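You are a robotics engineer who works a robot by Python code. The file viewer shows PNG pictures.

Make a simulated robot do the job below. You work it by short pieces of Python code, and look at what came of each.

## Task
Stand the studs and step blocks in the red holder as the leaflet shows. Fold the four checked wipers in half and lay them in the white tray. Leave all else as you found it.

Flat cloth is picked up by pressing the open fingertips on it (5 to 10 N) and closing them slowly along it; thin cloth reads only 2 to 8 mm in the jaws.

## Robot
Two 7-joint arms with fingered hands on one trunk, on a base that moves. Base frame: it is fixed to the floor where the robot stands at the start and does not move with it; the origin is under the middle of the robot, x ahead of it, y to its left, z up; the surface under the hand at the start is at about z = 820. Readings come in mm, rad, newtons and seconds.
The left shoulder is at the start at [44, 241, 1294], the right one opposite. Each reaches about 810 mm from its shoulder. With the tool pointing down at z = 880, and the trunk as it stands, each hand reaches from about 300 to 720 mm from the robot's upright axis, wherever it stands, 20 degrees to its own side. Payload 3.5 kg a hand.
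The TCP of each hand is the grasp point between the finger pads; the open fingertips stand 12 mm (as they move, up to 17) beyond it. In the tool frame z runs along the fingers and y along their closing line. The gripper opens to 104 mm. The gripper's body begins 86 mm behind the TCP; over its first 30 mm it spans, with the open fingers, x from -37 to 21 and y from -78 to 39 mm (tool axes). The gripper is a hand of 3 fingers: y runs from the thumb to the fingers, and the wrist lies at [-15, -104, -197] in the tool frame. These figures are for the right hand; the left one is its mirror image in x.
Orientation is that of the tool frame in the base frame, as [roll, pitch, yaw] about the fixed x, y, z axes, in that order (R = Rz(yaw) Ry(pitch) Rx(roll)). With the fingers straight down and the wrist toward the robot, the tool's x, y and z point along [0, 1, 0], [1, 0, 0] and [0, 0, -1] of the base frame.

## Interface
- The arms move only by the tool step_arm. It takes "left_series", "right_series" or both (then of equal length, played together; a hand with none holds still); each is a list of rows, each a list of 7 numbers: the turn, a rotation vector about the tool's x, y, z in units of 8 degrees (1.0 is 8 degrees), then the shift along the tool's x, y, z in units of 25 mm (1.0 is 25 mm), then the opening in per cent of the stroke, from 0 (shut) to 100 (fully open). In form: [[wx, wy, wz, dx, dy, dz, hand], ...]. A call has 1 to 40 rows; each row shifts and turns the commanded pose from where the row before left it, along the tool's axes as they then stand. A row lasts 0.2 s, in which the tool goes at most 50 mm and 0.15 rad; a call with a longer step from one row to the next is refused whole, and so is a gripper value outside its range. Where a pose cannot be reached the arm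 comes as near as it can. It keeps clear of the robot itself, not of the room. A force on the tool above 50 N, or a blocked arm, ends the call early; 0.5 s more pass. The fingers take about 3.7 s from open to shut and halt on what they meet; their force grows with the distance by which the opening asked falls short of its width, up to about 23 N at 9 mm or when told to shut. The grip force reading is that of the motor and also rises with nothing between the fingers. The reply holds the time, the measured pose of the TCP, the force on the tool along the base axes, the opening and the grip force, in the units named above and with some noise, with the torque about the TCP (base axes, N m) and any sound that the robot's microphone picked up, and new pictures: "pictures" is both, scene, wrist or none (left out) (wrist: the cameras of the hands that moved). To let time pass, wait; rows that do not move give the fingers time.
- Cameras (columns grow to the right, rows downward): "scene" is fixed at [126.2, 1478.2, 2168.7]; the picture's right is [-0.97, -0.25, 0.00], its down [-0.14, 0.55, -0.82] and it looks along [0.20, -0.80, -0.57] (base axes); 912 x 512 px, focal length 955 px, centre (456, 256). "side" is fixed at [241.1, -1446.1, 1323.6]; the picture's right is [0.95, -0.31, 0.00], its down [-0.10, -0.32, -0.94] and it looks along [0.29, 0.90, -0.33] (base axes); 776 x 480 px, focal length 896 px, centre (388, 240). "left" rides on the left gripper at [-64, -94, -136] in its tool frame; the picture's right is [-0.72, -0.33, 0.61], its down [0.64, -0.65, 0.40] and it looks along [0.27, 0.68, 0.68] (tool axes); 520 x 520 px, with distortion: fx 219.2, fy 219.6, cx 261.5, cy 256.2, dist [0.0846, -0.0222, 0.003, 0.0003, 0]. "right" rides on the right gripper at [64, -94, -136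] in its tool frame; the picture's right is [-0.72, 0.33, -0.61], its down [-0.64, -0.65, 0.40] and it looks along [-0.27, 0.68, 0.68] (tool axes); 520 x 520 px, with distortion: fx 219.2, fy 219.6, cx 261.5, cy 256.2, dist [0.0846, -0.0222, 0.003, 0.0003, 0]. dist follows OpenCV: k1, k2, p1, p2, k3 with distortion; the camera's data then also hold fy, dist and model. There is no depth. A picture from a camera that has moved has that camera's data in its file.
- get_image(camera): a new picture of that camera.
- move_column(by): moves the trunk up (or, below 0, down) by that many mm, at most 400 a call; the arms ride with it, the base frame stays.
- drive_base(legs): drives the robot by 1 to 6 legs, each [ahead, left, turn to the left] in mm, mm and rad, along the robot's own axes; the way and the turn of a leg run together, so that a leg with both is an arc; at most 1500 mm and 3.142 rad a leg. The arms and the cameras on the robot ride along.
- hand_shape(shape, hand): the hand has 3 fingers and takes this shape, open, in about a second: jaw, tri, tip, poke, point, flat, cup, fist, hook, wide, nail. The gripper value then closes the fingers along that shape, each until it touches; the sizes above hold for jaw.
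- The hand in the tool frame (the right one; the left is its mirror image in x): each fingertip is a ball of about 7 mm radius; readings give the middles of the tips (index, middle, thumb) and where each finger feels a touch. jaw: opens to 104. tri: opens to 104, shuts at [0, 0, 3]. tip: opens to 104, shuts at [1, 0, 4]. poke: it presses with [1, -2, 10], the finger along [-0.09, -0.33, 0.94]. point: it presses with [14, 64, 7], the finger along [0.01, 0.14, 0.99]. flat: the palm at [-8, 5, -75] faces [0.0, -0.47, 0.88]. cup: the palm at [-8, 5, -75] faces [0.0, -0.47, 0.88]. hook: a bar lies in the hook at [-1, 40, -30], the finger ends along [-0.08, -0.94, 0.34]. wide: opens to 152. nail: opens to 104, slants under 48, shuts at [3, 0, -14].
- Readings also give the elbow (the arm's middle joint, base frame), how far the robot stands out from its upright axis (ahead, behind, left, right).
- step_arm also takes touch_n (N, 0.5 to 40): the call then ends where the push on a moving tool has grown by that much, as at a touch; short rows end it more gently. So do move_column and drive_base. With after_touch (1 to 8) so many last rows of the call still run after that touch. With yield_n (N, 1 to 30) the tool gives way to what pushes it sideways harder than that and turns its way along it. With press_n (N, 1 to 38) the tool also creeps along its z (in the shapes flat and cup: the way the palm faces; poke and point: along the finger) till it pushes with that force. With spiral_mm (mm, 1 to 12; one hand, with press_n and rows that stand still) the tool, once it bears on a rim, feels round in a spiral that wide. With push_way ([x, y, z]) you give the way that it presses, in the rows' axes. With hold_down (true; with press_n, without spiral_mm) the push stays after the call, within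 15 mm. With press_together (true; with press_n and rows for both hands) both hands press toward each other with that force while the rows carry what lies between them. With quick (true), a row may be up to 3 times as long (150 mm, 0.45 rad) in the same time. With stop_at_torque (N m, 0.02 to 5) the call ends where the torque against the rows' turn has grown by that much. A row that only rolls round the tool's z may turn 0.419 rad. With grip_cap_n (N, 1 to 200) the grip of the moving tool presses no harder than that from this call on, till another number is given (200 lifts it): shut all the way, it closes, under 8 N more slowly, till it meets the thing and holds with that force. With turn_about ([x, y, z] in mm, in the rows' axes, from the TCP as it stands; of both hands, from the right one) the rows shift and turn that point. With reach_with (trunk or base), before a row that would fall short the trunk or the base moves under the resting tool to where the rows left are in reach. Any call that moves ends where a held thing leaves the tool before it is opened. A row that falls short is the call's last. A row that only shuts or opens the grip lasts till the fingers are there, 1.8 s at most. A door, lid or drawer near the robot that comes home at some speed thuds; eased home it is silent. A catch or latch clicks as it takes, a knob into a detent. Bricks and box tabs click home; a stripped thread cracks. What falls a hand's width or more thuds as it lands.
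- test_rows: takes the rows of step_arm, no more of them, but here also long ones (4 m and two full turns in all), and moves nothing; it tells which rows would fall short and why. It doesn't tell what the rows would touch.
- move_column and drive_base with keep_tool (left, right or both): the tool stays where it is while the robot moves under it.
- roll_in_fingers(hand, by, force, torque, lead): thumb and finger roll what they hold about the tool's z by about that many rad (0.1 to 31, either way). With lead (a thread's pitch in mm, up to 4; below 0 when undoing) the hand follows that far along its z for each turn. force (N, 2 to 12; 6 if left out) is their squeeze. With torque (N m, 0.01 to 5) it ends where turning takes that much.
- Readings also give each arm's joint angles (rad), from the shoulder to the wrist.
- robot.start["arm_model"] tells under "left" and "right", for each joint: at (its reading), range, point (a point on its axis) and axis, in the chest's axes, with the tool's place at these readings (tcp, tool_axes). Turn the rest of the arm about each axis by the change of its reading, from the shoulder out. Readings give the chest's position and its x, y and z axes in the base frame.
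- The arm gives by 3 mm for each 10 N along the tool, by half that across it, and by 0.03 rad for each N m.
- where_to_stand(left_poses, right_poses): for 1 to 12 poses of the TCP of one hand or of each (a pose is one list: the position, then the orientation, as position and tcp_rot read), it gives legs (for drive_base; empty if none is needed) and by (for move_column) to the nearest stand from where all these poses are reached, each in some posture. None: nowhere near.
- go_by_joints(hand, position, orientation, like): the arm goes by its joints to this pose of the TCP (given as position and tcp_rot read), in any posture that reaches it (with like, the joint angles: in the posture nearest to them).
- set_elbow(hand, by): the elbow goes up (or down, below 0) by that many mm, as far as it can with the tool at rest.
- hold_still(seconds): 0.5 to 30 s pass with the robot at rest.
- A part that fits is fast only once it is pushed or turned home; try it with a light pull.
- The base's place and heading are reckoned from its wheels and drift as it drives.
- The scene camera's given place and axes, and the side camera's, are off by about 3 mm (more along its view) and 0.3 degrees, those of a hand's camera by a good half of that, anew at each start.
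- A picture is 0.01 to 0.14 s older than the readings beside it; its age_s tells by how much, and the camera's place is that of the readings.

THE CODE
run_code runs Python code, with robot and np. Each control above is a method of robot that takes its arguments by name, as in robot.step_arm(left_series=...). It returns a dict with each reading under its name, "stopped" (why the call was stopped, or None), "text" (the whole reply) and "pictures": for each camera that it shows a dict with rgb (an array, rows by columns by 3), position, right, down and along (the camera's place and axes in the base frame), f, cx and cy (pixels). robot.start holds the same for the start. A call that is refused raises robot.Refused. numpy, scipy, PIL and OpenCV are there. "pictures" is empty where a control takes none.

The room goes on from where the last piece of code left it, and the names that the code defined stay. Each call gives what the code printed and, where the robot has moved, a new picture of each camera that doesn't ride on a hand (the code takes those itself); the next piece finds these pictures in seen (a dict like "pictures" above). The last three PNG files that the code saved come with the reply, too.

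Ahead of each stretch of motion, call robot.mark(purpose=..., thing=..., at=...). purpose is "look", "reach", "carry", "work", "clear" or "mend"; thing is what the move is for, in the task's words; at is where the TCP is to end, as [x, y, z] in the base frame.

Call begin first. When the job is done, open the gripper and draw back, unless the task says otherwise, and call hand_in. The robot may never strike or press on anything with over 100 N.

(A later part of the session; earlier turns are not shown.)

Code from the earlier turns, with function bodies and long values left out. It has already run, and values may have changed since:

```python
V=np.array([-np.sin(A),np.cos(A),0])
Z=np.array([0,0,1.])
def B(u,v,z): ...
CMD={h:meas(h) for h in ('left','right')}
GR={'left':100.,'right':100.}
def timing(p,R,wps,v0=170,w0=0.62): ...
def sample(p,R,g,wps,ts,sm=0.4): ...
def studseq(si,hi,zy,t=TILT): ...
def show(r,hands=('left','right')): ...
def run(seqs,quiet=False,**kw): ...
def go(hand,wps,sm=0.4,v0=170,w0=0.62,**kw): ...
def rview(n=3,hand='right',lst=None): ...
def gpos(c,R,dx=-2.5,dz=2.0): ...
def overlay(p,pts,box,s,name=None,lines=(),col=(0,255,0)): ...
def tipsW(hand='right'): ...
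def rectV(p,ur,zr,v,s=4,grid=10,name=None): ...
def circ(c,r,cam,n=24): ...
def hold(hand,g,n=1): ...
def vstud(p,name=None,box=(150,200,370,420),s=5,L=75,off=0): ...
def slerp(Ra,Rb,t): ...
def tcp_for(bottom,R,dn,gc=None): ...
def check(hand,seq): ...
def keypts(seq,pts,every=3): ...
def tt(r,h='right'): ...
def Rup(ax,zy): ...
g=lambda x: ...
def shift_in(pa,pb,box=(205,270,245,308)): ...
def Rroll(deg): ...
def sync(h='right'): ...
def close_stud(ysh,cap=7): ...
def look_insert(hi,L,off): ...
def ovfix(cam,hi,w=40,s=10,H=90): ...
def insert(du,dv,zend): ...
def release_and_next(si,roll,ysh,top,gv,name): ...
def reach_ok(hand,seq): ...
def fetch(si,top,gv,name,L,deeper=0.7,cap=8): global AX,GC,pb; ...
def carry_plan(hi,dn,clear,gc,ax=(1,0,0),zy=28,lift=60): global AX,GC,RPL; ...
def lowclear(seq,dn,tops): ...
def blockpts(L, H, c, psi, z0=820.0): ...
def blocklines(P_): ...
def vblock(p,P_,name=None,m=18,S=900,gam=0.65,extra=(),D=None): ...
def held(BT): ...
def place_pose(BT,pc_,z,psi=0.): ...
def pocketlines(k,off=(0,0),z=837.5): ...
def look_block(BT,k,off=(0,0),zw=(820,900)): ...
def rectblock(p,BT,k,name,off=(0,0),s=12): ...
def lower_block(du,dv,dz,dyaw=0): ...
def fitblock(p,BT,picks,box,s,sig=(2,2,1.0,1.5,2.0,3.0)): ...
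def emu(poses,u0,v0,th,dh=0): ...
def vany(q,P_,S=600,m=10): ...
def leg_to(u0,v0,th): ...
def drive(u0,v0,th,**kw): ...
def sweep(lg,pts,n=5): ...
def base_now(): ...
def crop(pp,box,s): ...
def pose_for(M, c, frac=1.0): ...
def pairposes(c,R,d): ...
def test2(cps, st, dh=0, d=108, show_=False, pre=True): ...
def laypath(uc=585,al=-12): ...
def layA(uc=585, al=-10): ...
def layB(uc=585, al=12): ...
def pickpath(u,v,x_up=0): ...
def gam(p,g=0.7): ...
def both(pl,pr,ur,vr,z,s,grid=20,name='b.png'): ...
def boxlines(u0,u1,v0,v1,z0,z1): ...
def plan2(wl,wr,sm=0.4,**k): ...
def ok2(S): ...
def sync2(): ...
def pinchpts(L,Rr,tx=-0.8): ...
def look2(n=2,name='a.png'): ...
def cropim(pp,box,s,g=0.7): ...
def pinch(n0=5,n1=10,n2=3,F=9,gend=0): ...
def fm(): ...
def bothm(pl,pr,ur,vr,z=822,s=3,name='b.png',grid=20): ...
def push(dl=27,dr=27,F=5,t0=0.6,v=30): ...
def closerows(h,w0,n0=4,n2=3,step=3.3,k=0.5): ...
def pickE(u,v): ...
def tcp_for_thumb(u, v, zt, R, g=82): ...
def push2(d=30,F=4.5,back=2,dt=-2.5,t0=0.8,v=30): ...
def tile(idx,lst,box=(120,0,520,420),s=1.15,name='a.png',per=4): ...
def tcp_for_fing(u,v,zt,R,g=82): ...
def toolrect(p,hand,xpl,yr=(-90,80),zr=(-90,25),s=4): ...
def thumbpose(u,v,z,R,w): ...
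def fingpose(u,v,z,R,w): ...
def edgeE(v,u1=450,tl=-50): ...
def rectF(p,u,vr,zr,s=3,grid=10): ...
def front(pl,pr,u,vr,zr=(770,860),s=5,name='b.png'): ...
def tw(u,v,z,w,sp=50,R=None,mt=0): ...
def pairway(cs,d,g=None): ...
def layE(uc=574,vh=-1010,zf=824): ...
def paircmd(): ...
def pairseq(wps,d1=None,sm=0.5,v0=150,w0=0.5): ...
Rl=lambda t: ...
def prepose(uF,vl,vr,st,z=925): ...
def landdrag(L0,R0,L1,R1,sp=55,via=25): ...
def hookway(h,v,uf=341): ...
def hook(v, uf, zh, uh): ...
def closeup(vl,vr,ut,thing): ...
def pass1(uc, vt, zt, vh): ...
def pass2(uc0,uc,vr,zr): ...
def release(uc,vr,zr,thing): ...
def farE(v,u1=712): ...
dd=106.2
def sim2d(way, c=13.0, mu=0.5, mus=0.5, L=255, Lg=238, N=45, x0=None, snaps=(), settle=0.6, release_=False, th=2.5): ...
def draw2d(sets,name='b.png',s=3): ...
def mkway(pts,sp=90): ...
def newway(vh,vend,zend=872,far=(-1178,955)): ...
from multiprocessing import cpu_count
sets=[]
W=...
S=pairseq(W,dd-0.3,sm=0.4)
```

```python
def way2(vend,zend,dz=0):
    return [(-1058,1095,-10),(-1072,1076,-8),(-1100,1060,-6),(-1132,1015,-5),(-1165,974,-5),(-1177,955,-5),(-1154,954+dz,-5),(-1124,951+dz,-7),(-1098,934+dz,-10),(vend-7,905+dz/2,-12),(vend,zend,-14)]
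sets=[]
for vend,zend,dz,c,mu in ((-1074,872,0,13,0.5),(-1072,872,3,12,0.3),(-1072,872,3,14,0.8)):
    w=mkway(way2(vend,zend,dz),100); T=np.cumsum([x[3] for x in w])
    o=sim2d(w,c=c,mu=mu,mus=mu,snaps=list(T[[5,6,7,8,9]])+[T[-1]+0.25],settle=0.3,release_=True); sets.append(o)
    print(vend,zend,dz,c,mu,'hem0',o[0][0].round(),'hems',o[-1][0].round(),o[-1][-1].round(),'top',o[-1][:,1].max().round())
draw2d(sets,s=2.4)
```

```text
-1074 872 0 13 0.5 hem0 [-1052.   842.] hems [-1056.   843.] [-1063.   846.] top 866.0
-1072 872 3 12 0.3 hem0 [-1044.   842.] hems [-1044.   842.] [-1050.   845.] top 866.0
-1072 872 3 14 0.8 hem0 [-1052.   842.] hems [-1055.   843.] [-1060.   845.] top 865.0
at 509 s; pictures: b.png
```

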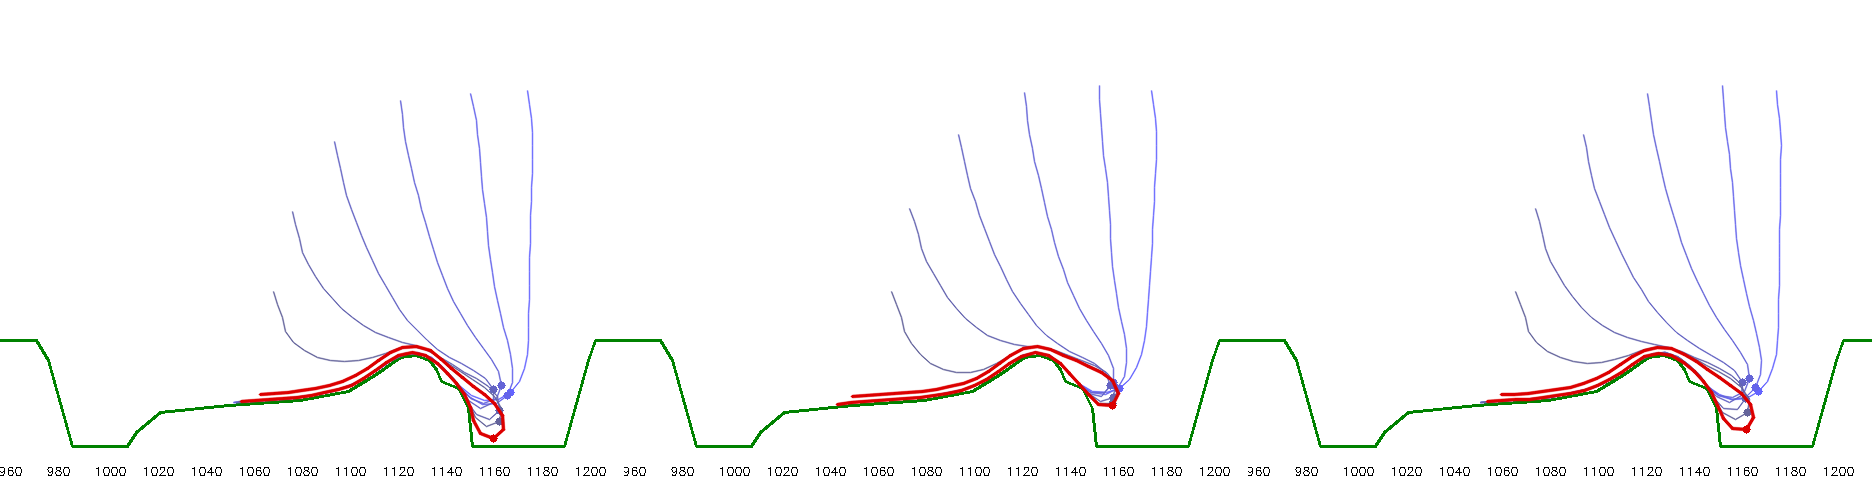

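```python
def way3(vend,zend,dz=0):
    return [(-1056,1095,-10),(-1070,1076,-8),(-1098,1060,-6),(-1131,1015,-5),(-1165,974,-5),(-1177,955,-5),(-1154,955+dz,-5),(-1122,953+dz,-7),(-1094,935+dz,-10),(vend-8,903+dz/2,-12),(vend,zend,-14)]
sets=[]
for vend,zend,dz,c,mu in ((-1066,866,3,13,0.5),(-1060,866,3,13,0.5),(-1063,866,3,12,0.9)):
    w=mkway(way3(vend,zend,dz),100); T=np.cumsum([x[3] for x in w])
    o=sim2d(w,c=c,mu=mu,mus=mu,snaps=list(T[[5,6,7,8,9]])+[T[-1]+0.25],settle=0.3,release_=True); sets.append(o)
    print(vend,zend,dz,c,mu,'hem0',o[0][0].round(),'hems',o[-1][0].round(),o[-1][-1].round(),'top',o[-1][:,1].max().round(),'far',o[-1][:,0].min().round())
draw2d(sets,s=2.4)
```

```text
-1066 866 3 13 0.5 hem0 [-1049.   842.] hems [-1049.   842.] [-1043.   844.] top 865.0 far -1161.0
-1060 866 3 13 0.5 hem0 [-1049.   842.] hems [-1049.   842.] [-1036.   841.] top 865.0 far -1158.0
-1063 866 3 12 0.9 hem0 [-1048.   842.] hems [-1049.   842.] [-1038.   841.] top 865.0 far -1158.0
at 509 s; pictures: b.png
```

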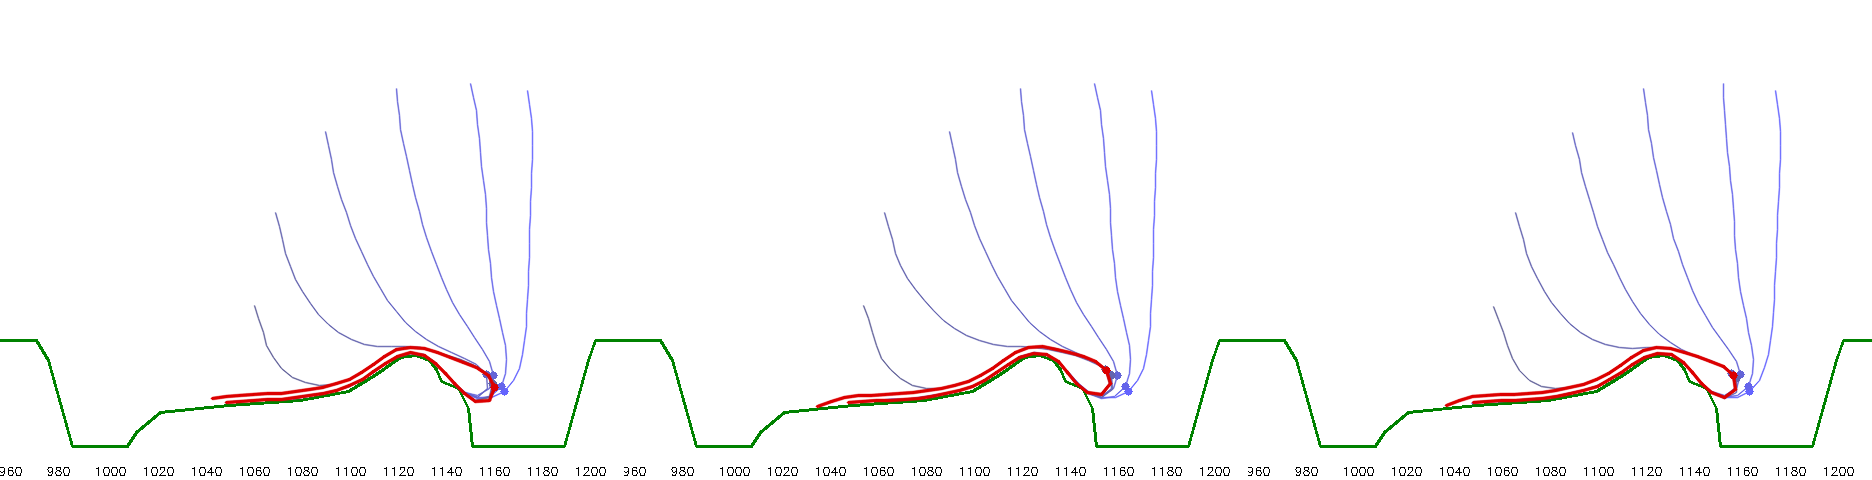

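```python
uc,vrr,zr=571,-1071,867
robot.mark(purpose='work',thing='yellow wiper, fold it in half in the white tray',at=list(map(float,B(uc-dd,vrr,zr))))
W=[(B(569.5,-1154,957),Rl(-5),None,70),(B(570,-1123,954),Rl(-7),None,80),(B(570.5,-1097,936),Rl(-10),None,80),(B(uc,-1079,904),Rl(-12),None,80),(B(uc,vrr,zr),Rl(-14),None,60)]
S=pairseq(W,dd-0.3,sm=0.35)
if ok2(S):
    r=run(S); fm()
    pl,pr=look2(3,'a.png'); both(pl,pr,(380,770),(-1240,-980),843,2.6,20)
```

```text
t 512.2 stopped: None base [-75.4, -823.9, -0.863] chest [-48.2, -852.1, 1238.7]
  left B [  677.25 -1071.29   866.9 ] err [ 0.27 -0.37 -0.1 ] [ 0.1  -0.14  0.07] F [0.3, 0.0, -0.1] w 0.0 gf 12.2 elb [327.0, -811.0, 1014.0]
    q [0.731, 0.279, -0.468, 1.253, 1.051, -1.025, -0.744] tips [[-8.0, 0.0, 2.8], [10.3, -0.3, 4.8], [2.5, -5.8, 3.4]]
  right B [  464.83 -1070.47   867.1 ] err [-0.13  0.58  0.1 ] [0.39 0.17 0.03] F [0.7, 1.0, -0.9] w 0.0 gf 12.2 elb [20.0, -1186.0, 1142.0]
    q [1.384, -0.164, -1.976, 1.47, 0.932, -2.007, 2.691] tips [[5.6, 3.4, 3.8], [-12.1, -0.1, 2.9], [1.2, -7.6, 3.5]]
  > left joints allow a turn about the tool's z of: [0.873, -0.873]
  > right joints allow a turn about the tool's z of: [0.349, -2.269]
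left F [ 0.3 -0.1  0.1] M [-0.   -0.05  0.02] tilt -13.9 [[669.2, -1072.0, 864.2], [687.5, -1072.2, 862.1], [679.7, -1066.5, 862.2]]
right F [ 0.4 -1.3  0.6] M [-0.21 -0.02  0.  ] tilt -13.61 [[470.4, -1074.7, 864.2], [452.7, -1071.1, 864.2], [466.0, -1063.9, 861.9]]
at 513 s; pictures: scene, side, a.png, b.png
```

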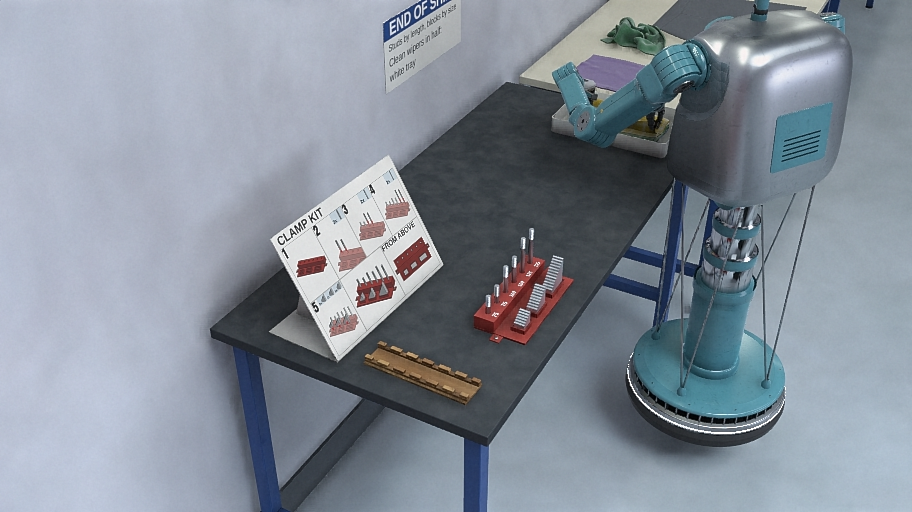

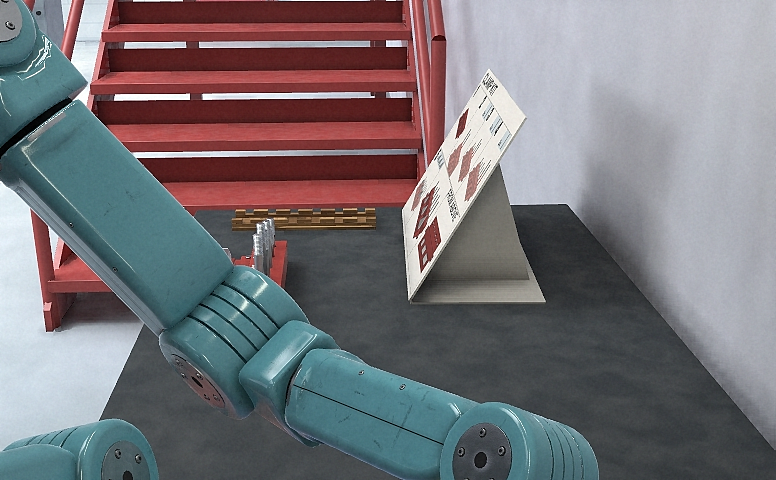

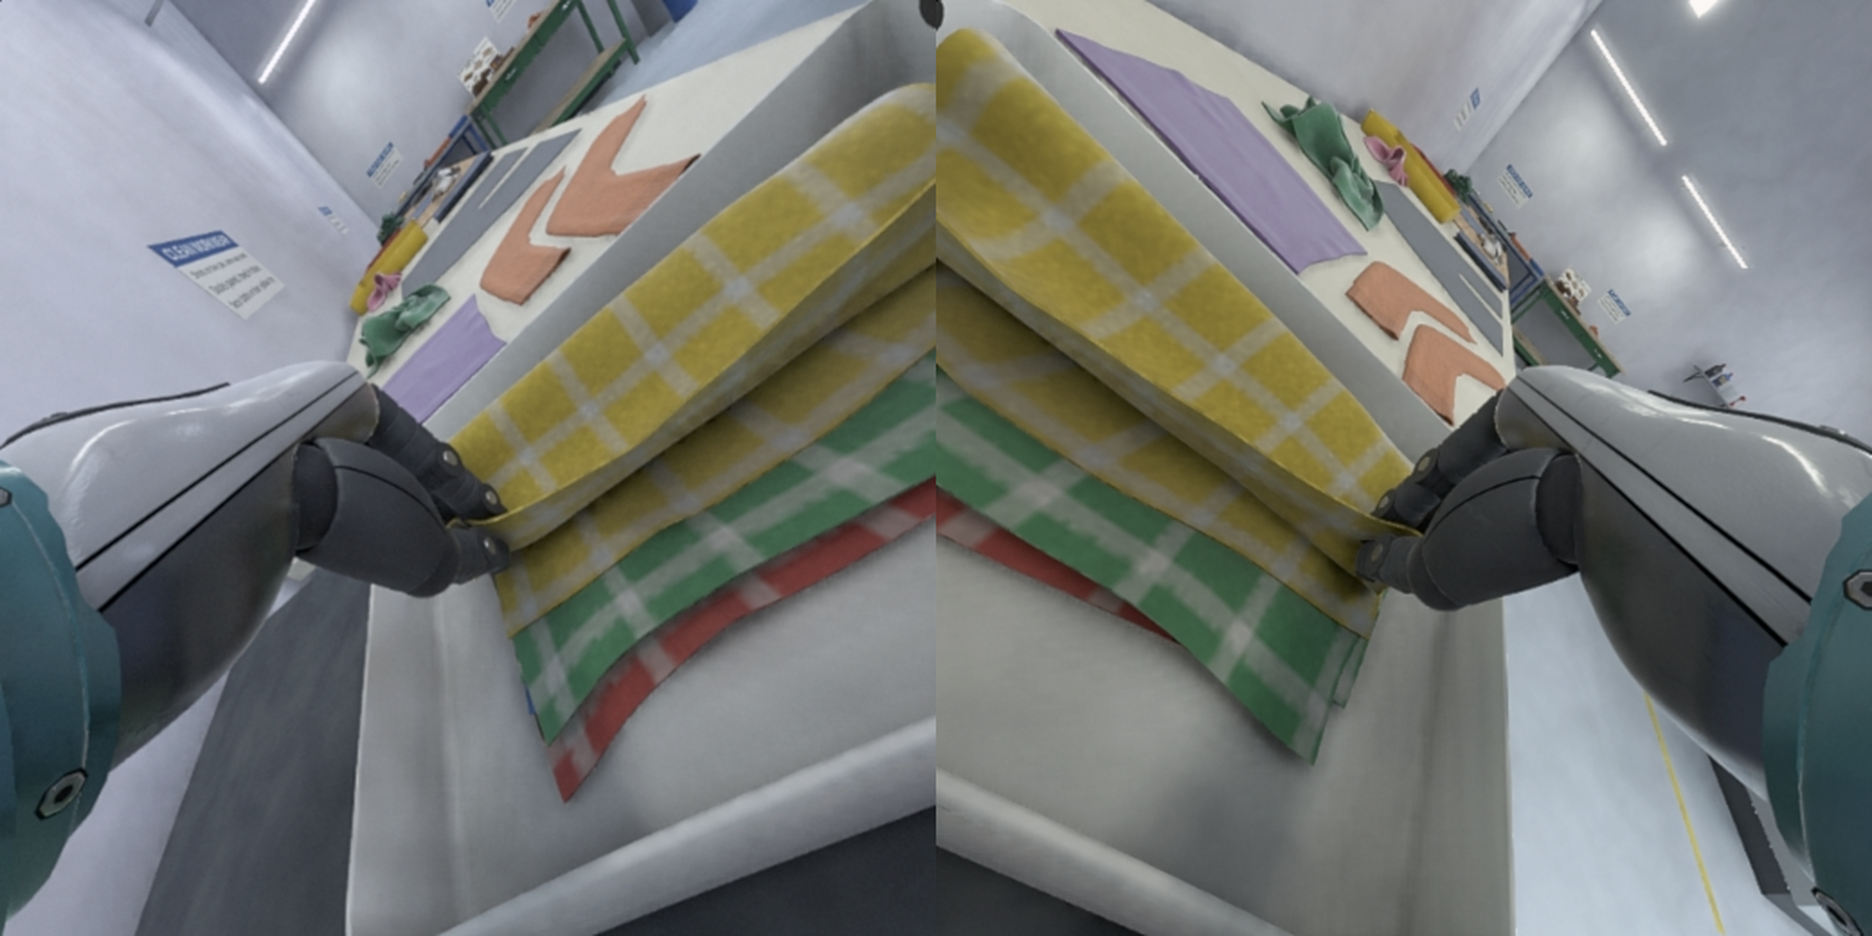

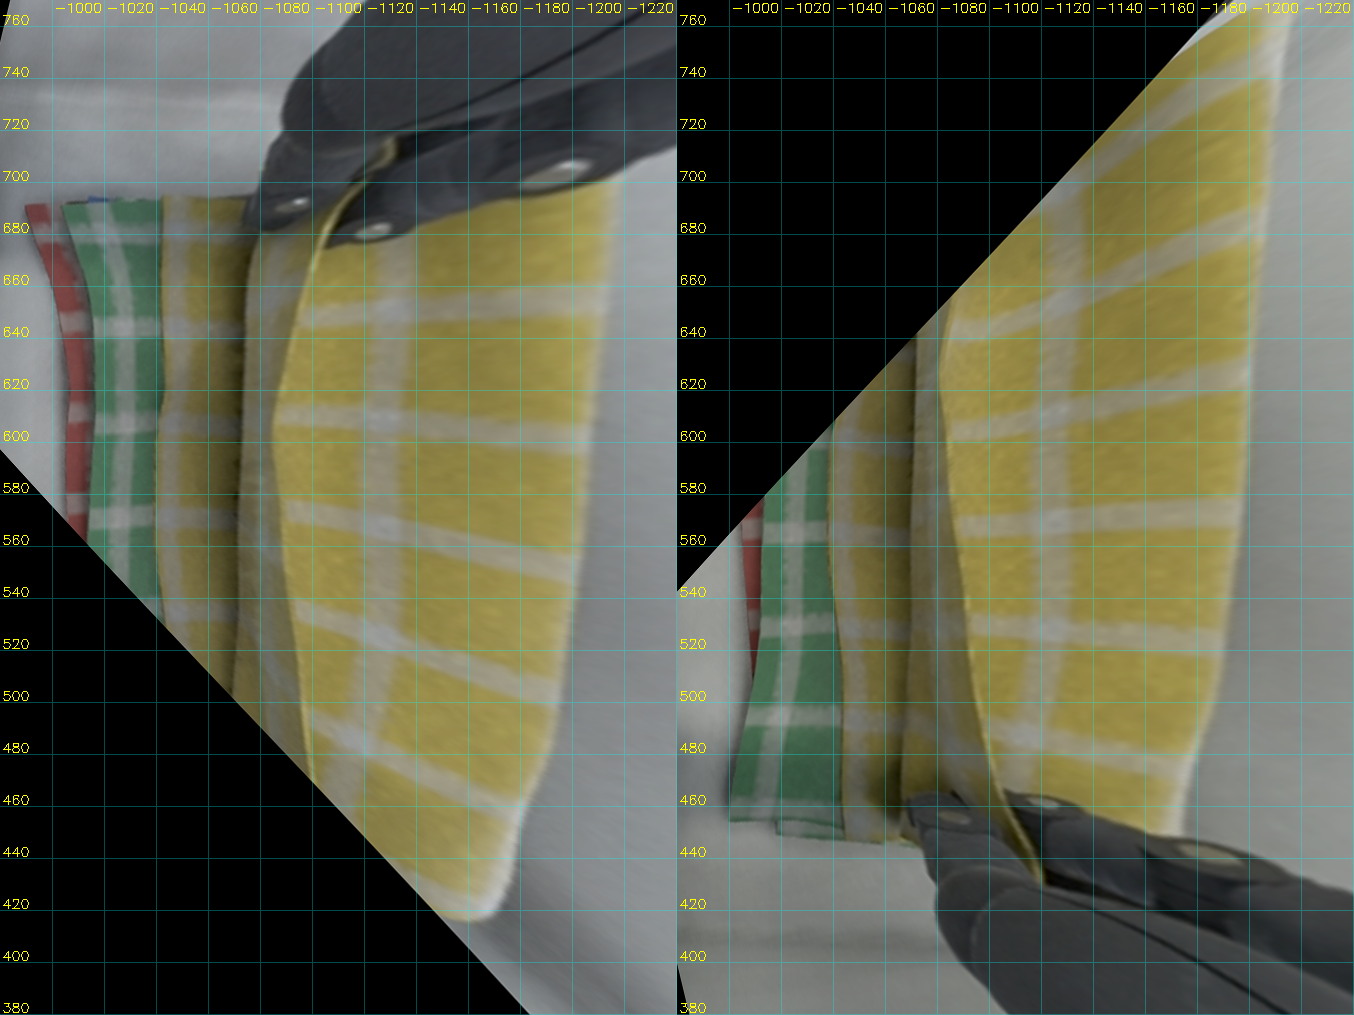

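```python
r=release(uc,vrr,zr,'yellow wiper')
pl,pr=look2(4,'a.png'); both(pl,pr,(380,770),(-1220,-960),845,2.6,20)
```

```text
t 518.1 stopped: None base [-75.4, -823.8, -0.863] chest [-48.5, -851.8, 1239.7]
  left B [  676.74 -1067.71   989.7 ] err [-0.08  0.32 -0.3 ] [0.21 0.11 0.05] F [-0.1, -0.6, -1.3] w 82.2 gf 0.1 elb [361.0, -856.0, 1080.0]
    q [1.028, 0.276, -0.555, 1.354, 0.942, -1.454, -0.4] tips [[-6.8, 48.3, 3.4], [11.1, 47.9, 4.1], [0.0, -48.9, 3.0]]
  right B [  463.94 -1068.22   990.4 ] err [-1.18  0.07  0.4 ] [-0.21  0.   -0.13] F [-0.3, -0.1, -0.5] w 82.9 gf 0.0 elb [0.0, -1233.0, 1259.0]
    q [1.766, -0.005, -1.824, 1.752, 1.342, -1.895, 2.688] tips [[7.0, 47.6, 3.6], [-10.9, 47.8, 4.2], [0.0, -49.4, 2.9]]
  > left joints allow a turn about the tool's z of: [0.873, -1.047]
  > right joints allow a turn about the tool's z of: [0.349, -2.094]
left F [0.1 0.6 1.3] M [-0.01 -0.02  0.02] tilt 0.21 [[669.9, -1116.0, 986.1], [687.8, -1115.6, 985.5], [676.8, -1018.8, 986.9]]
right F [-0.3  0.2  0.5] M [ 0.01  0.04 -0.03] tilt -0.21 [[471.0, -1115.8, 987.0], [453.1, -1116.1, 986.4], [463.8, -1018.8, 987.3]]
at 518 s; pictures: scene, side, a.png, b.png
```

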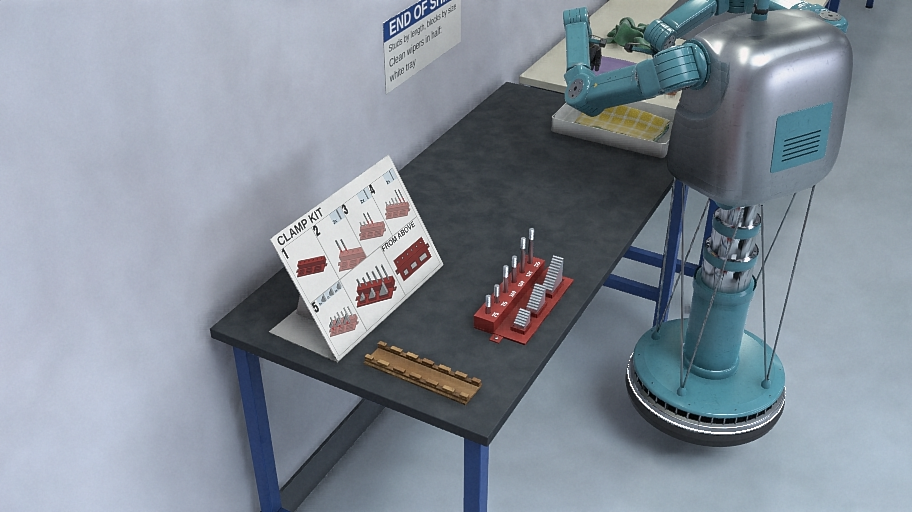

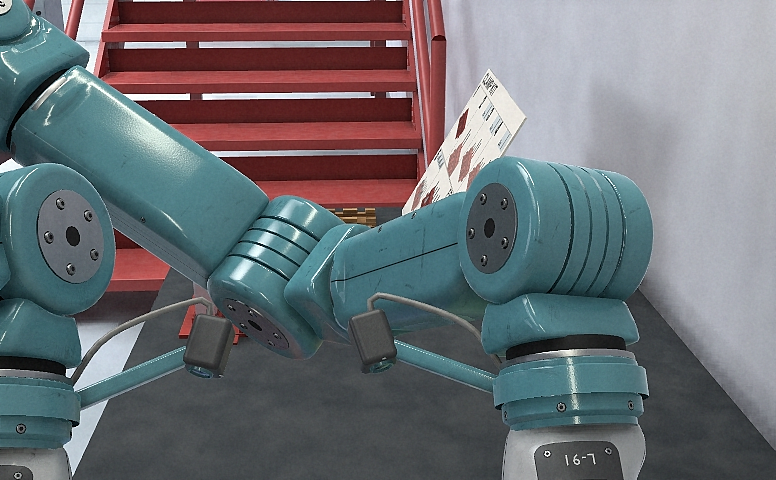

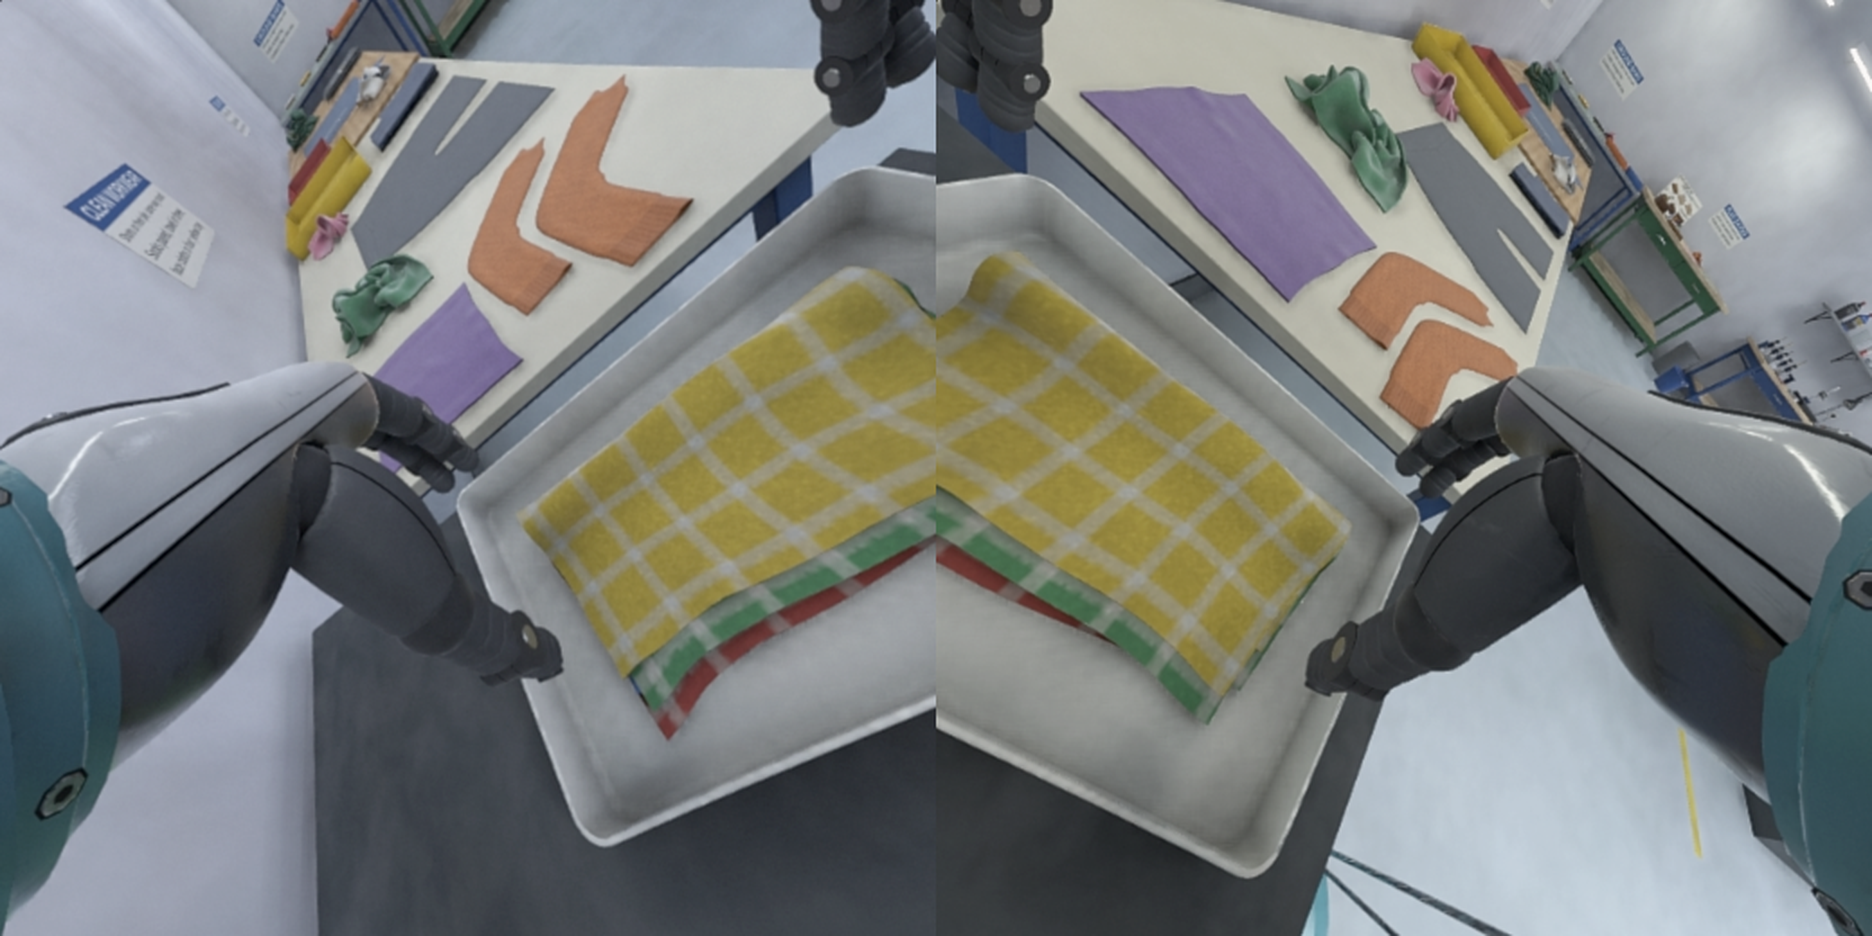

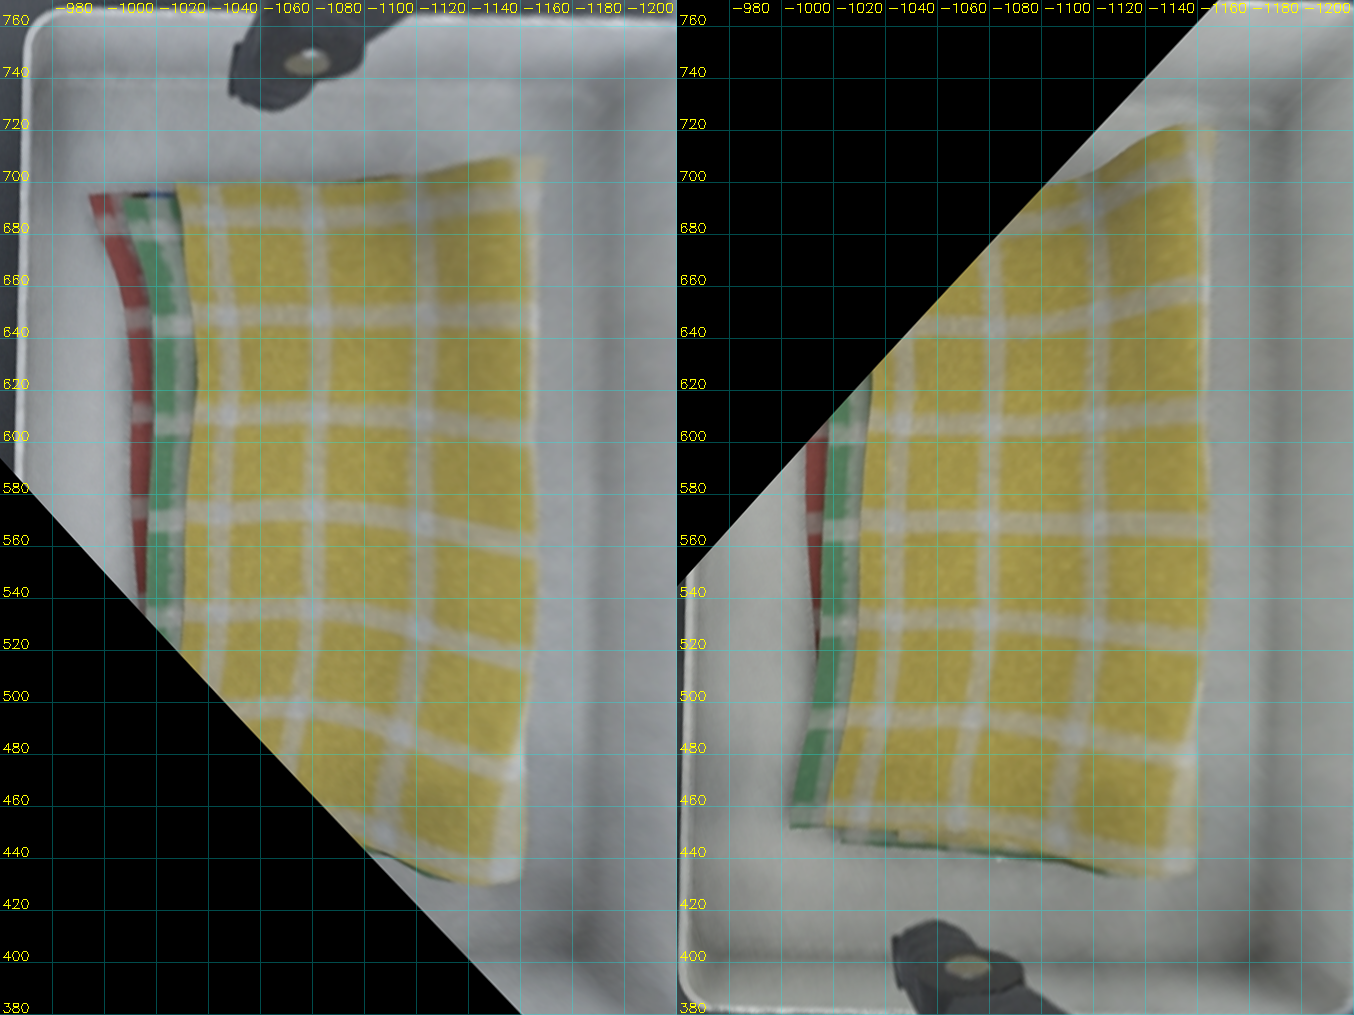

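```python
sync2()
Rm=Rl(-7); w0=55
p0=fingpose(466,-1080,856,Rm,w0)
robot.mark(purpose='mend',thing='yellow wiper, stroke the overshooting corner back',at=list(map(float,p0-V*12)))
pL,RL=CMD['left']
S=plan2([(pL,RL,None),(pL,RL,None)],[(p0+Z*25,Rm,w0/1.04,130),(p0,Rm,w0/1.04,45)],sm=0.3)
S={'right':S['right']}
if ok2(S):
    r=run(S); fm()
    pl,pr=look2(3,'a.png'); bothm(pl,pr,(400,560),(-1180,-980),z=843,s=4)
```

```text
t 520.3 stopped: None base [-75.4, -823.8, -0.863] chest [-48.3, -852.0, 1239.1]
  right B [  466.33 -1044.27   855.5 ] err [ 0.57  0.86 -0.46] [ 0.49  0.01 -0.07] F [0.0, 0.3, -0.3] w 55.0 gf 0.0 elb [9.0, -1183.0, 1116.0]
    q [1.276, -0.136, -1.843, 1.466, 0.833, -2.007, 2.625] tips [[6.0, 35.7, 3.6], [-10.9, 36.0, 3.7], [0.3, -34.8, 2.9]]
  > right joints allow a turn about the tool's z of: [0.524, -2.443]
left F [-0.4  0.5  0.9] M [ 0.    0.05 -0.01] tilt 0.21 [[670.3, -1116.0, 985.8], [688.2, -1115.6, 985.2], [677.0, -1018.8, 986.6]]
right F [-0.1 -0.3  0.3] M [-0.04  0.01 -0.02] tilt -6.51 [[472.4, -1080.1, 856.0], [455.5, -1080.5, 855.9], [466.6, -1010.0, 848.7]]
at 520 s; pictures: scene, side, a.png, b.png
```

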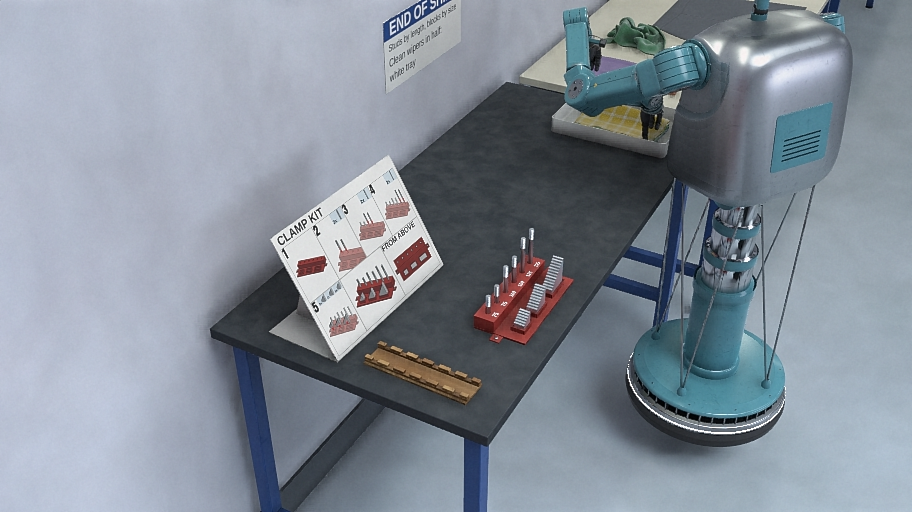

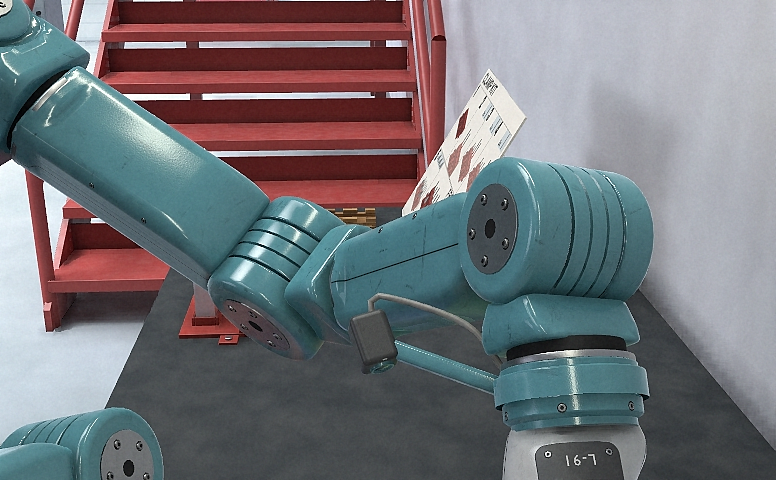

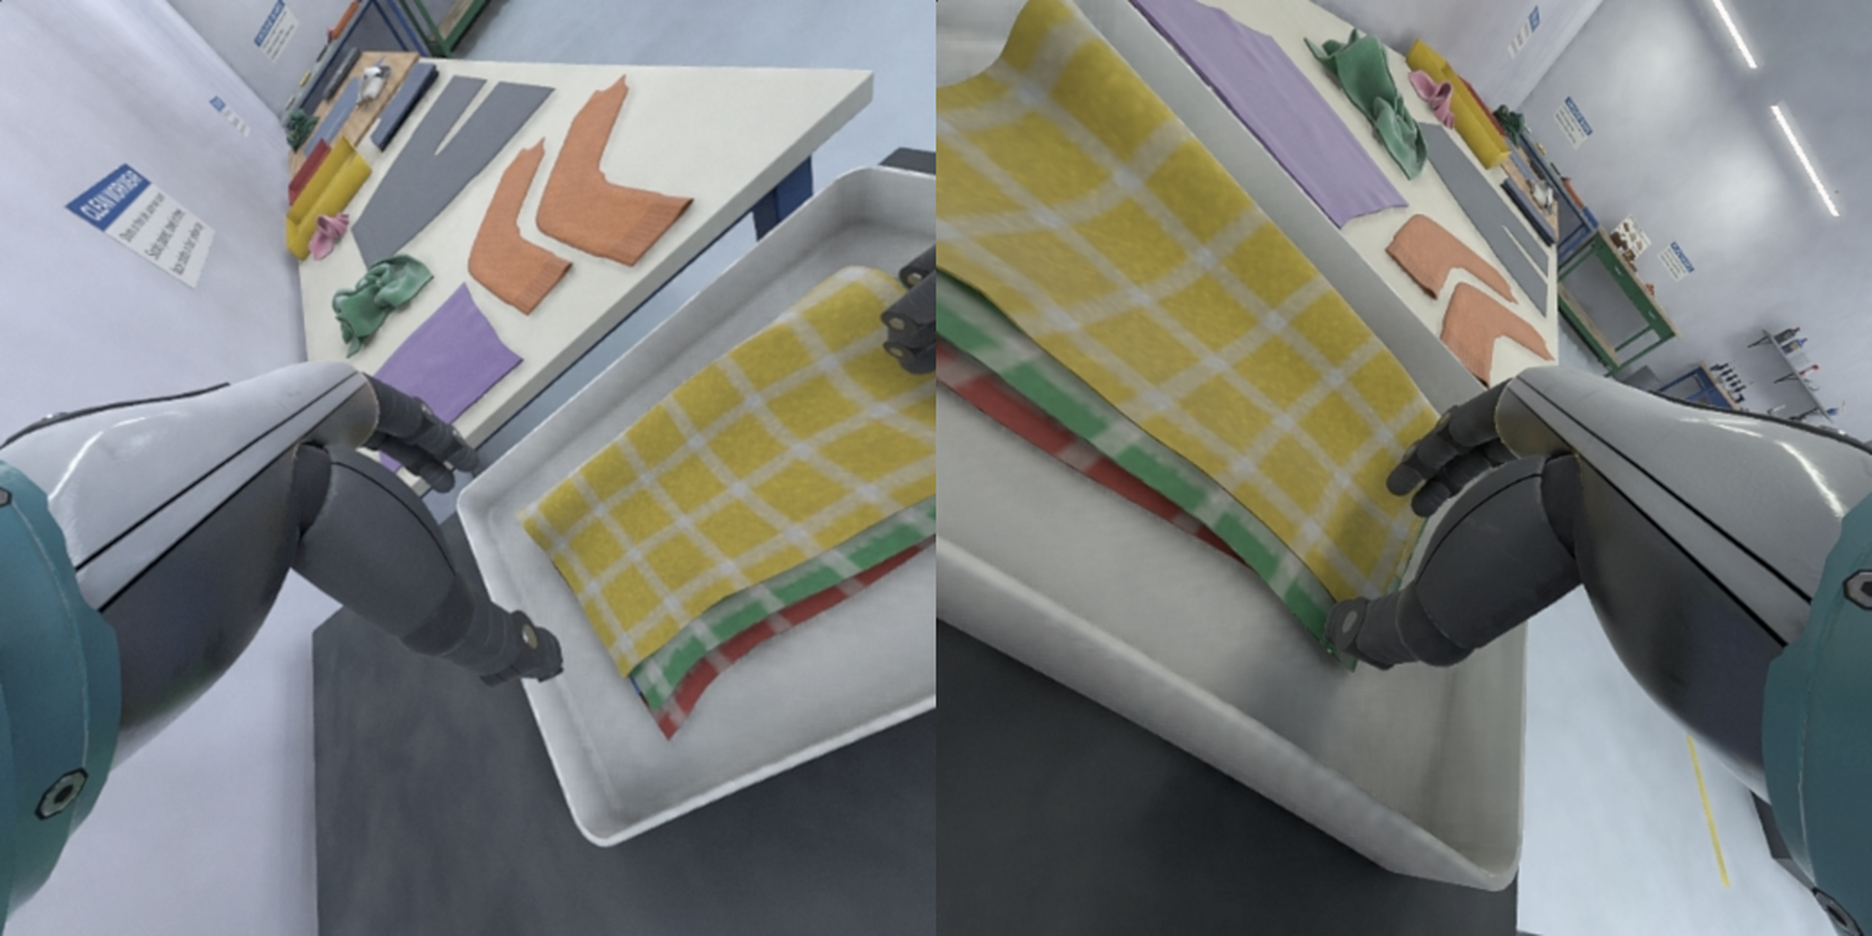

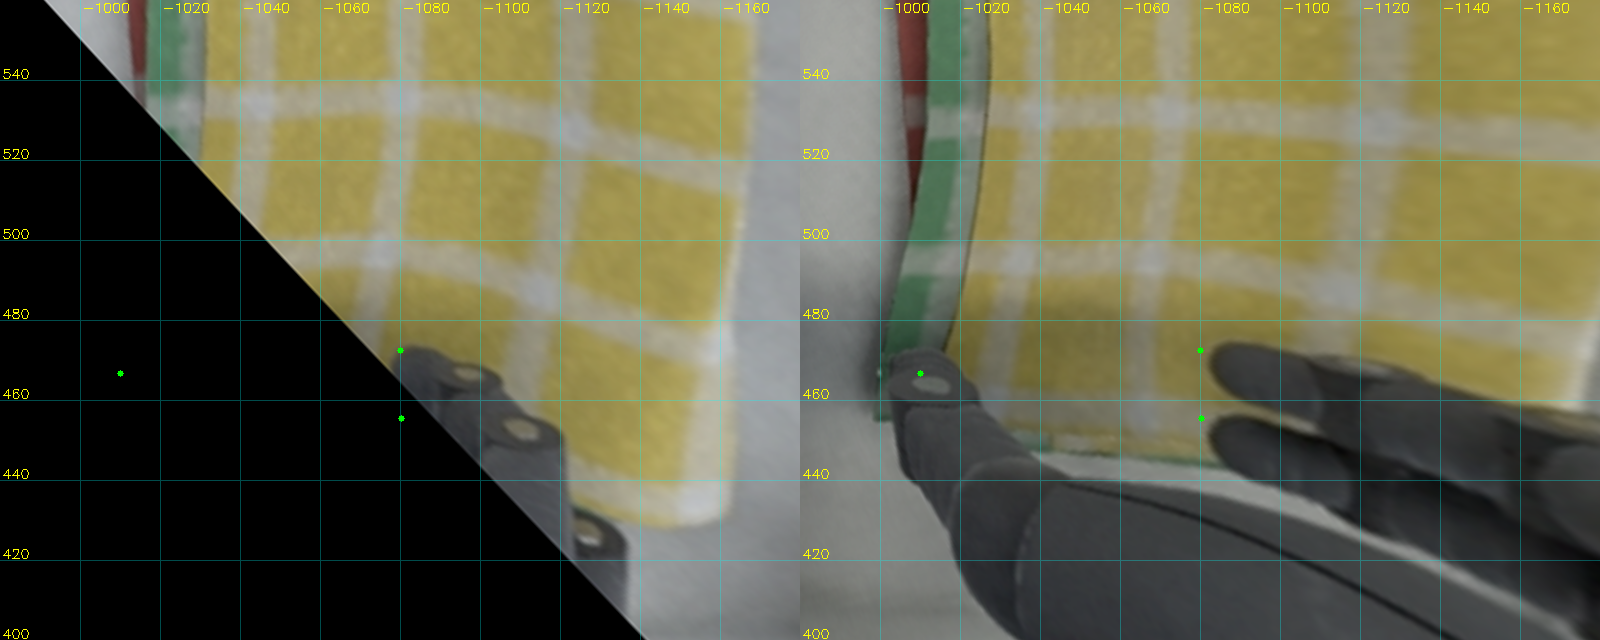

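```python
sync('right'); p,Rr=CMD['right']
Wm=[(p,Rr,None,20,1.2),(p-V*12,Rr,79/1.04,20,1.4),(p-V*12,Rr,None,20,0.3)]
ts=timing(p,Rr,Wm); S={'right':sample(p,Rr,GR['right'],Wm,ts,0.2)}
print(len(S['right']))
r=run(S,press_n=3); fm(); print(r['text'][:1500])
pl,pr=look2(3,'a.png'); bothm(pl,pr,(400,560),(-1180,-980),z=838,s=4)
```

```text
16
t 523.7 stopped: None base [-75.4, -823.9, -0.863] chest [-48.4, -851.9, 1239.1]
  right B [  466.97 -1058.36   841.3 ] err [  0.09  -2.18 -14.2 ] [0.23 0.11 0.01] F [-0.1, 1.2, 2.7] w 80.6 gf 0.1 elb [2.0, -1189.0, 1111.0]
    q [1.262, -0.106, -1.861, 1.45, 0.806, -1.962, 2.606] tips [[5.7, 45.7, 3.6], [-11.3, 46.5, 4.2], [0.7, -48.5, 3.1]]
  > right joints allow a turn about the tool's z of: [0.524, -2.443]
left F [-0.3  0.4  1. ] M [-0.03  0.05 -0.01] tilt 0.21 [[670.1, -1116.0, 985.8], [688.0, -1115.6, 985.2], [676.8, -1018.8, 986.6]]
right F [-0.4 -0.8 -2.8] M [-0.07  0.01 -0.02] tilt -6.28 [[472.7, -1104.2, 842.7], [455.7, -1105.0, 842.2], [467.6, -1010.5, 832.9]]
time: 523.7
left_position: [389.0, -1202.8, 989.4]
left_tcp_rot: [-3.138, -0.002, -0.251]
left_contact_force: [-0.4, -0.3, -1.0]
left_moment: [-0.04, -0.04, 0.01]
left_gripper_width: 82.2
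left_grasp_force: 0.1
left_shape: jaw
left_fingertips: [[-6.8, 48.3, 3.4], [11.1, 47.9, 4.1], [0.0, -48.9, 3.0]]
left_joint angles: [1.028, 0.276, -0.553, 1.354, 0.942, -1.454, -0.4]
left_elbow: [361.0, -856.0, 1080.0]
right_position: [188.1, -1141.4, 841.3]
right_tcp_rot: [3.032, -0.002, -0.251]
right_contact_force: [-0.1, 1.2, 2.7]
right_moment: [-0.07, 0.01, 0.02]
right_gripper_width: 80.6
right_grasp_force: 0.1
right_shape: jaw
right_fingertips: [[5.7, 45.7, 3.6], [-11.3, 46.5, 4.2], [0.7, -48.5, 3.1]]
right_joint angles: [1.262, -0.106, -1.861, 1.45, 0.806, -1.962, 2.606]
right_elbow: [2.0, -1189.0, 1111.0]
right joints allow a turn about the tool's z of: [0.524, -2.443]
trunk travel left (down, up): [-333.0, 421.0]
robot x, y, heading: [-75.4, -823.9, -0.863]
stands out: [650.0, 240.0, 380.0, 300.0]
chest position: [-48.4, -851.9, 1239.1]
chest axes: [[0.6474, -0.7553, -0.1022], [0.7593, 0.6508, 0.0], [0.0665, -0.0776, 0.9948]]
at 524 s; pictures: scene, side, a.png, b.png
```

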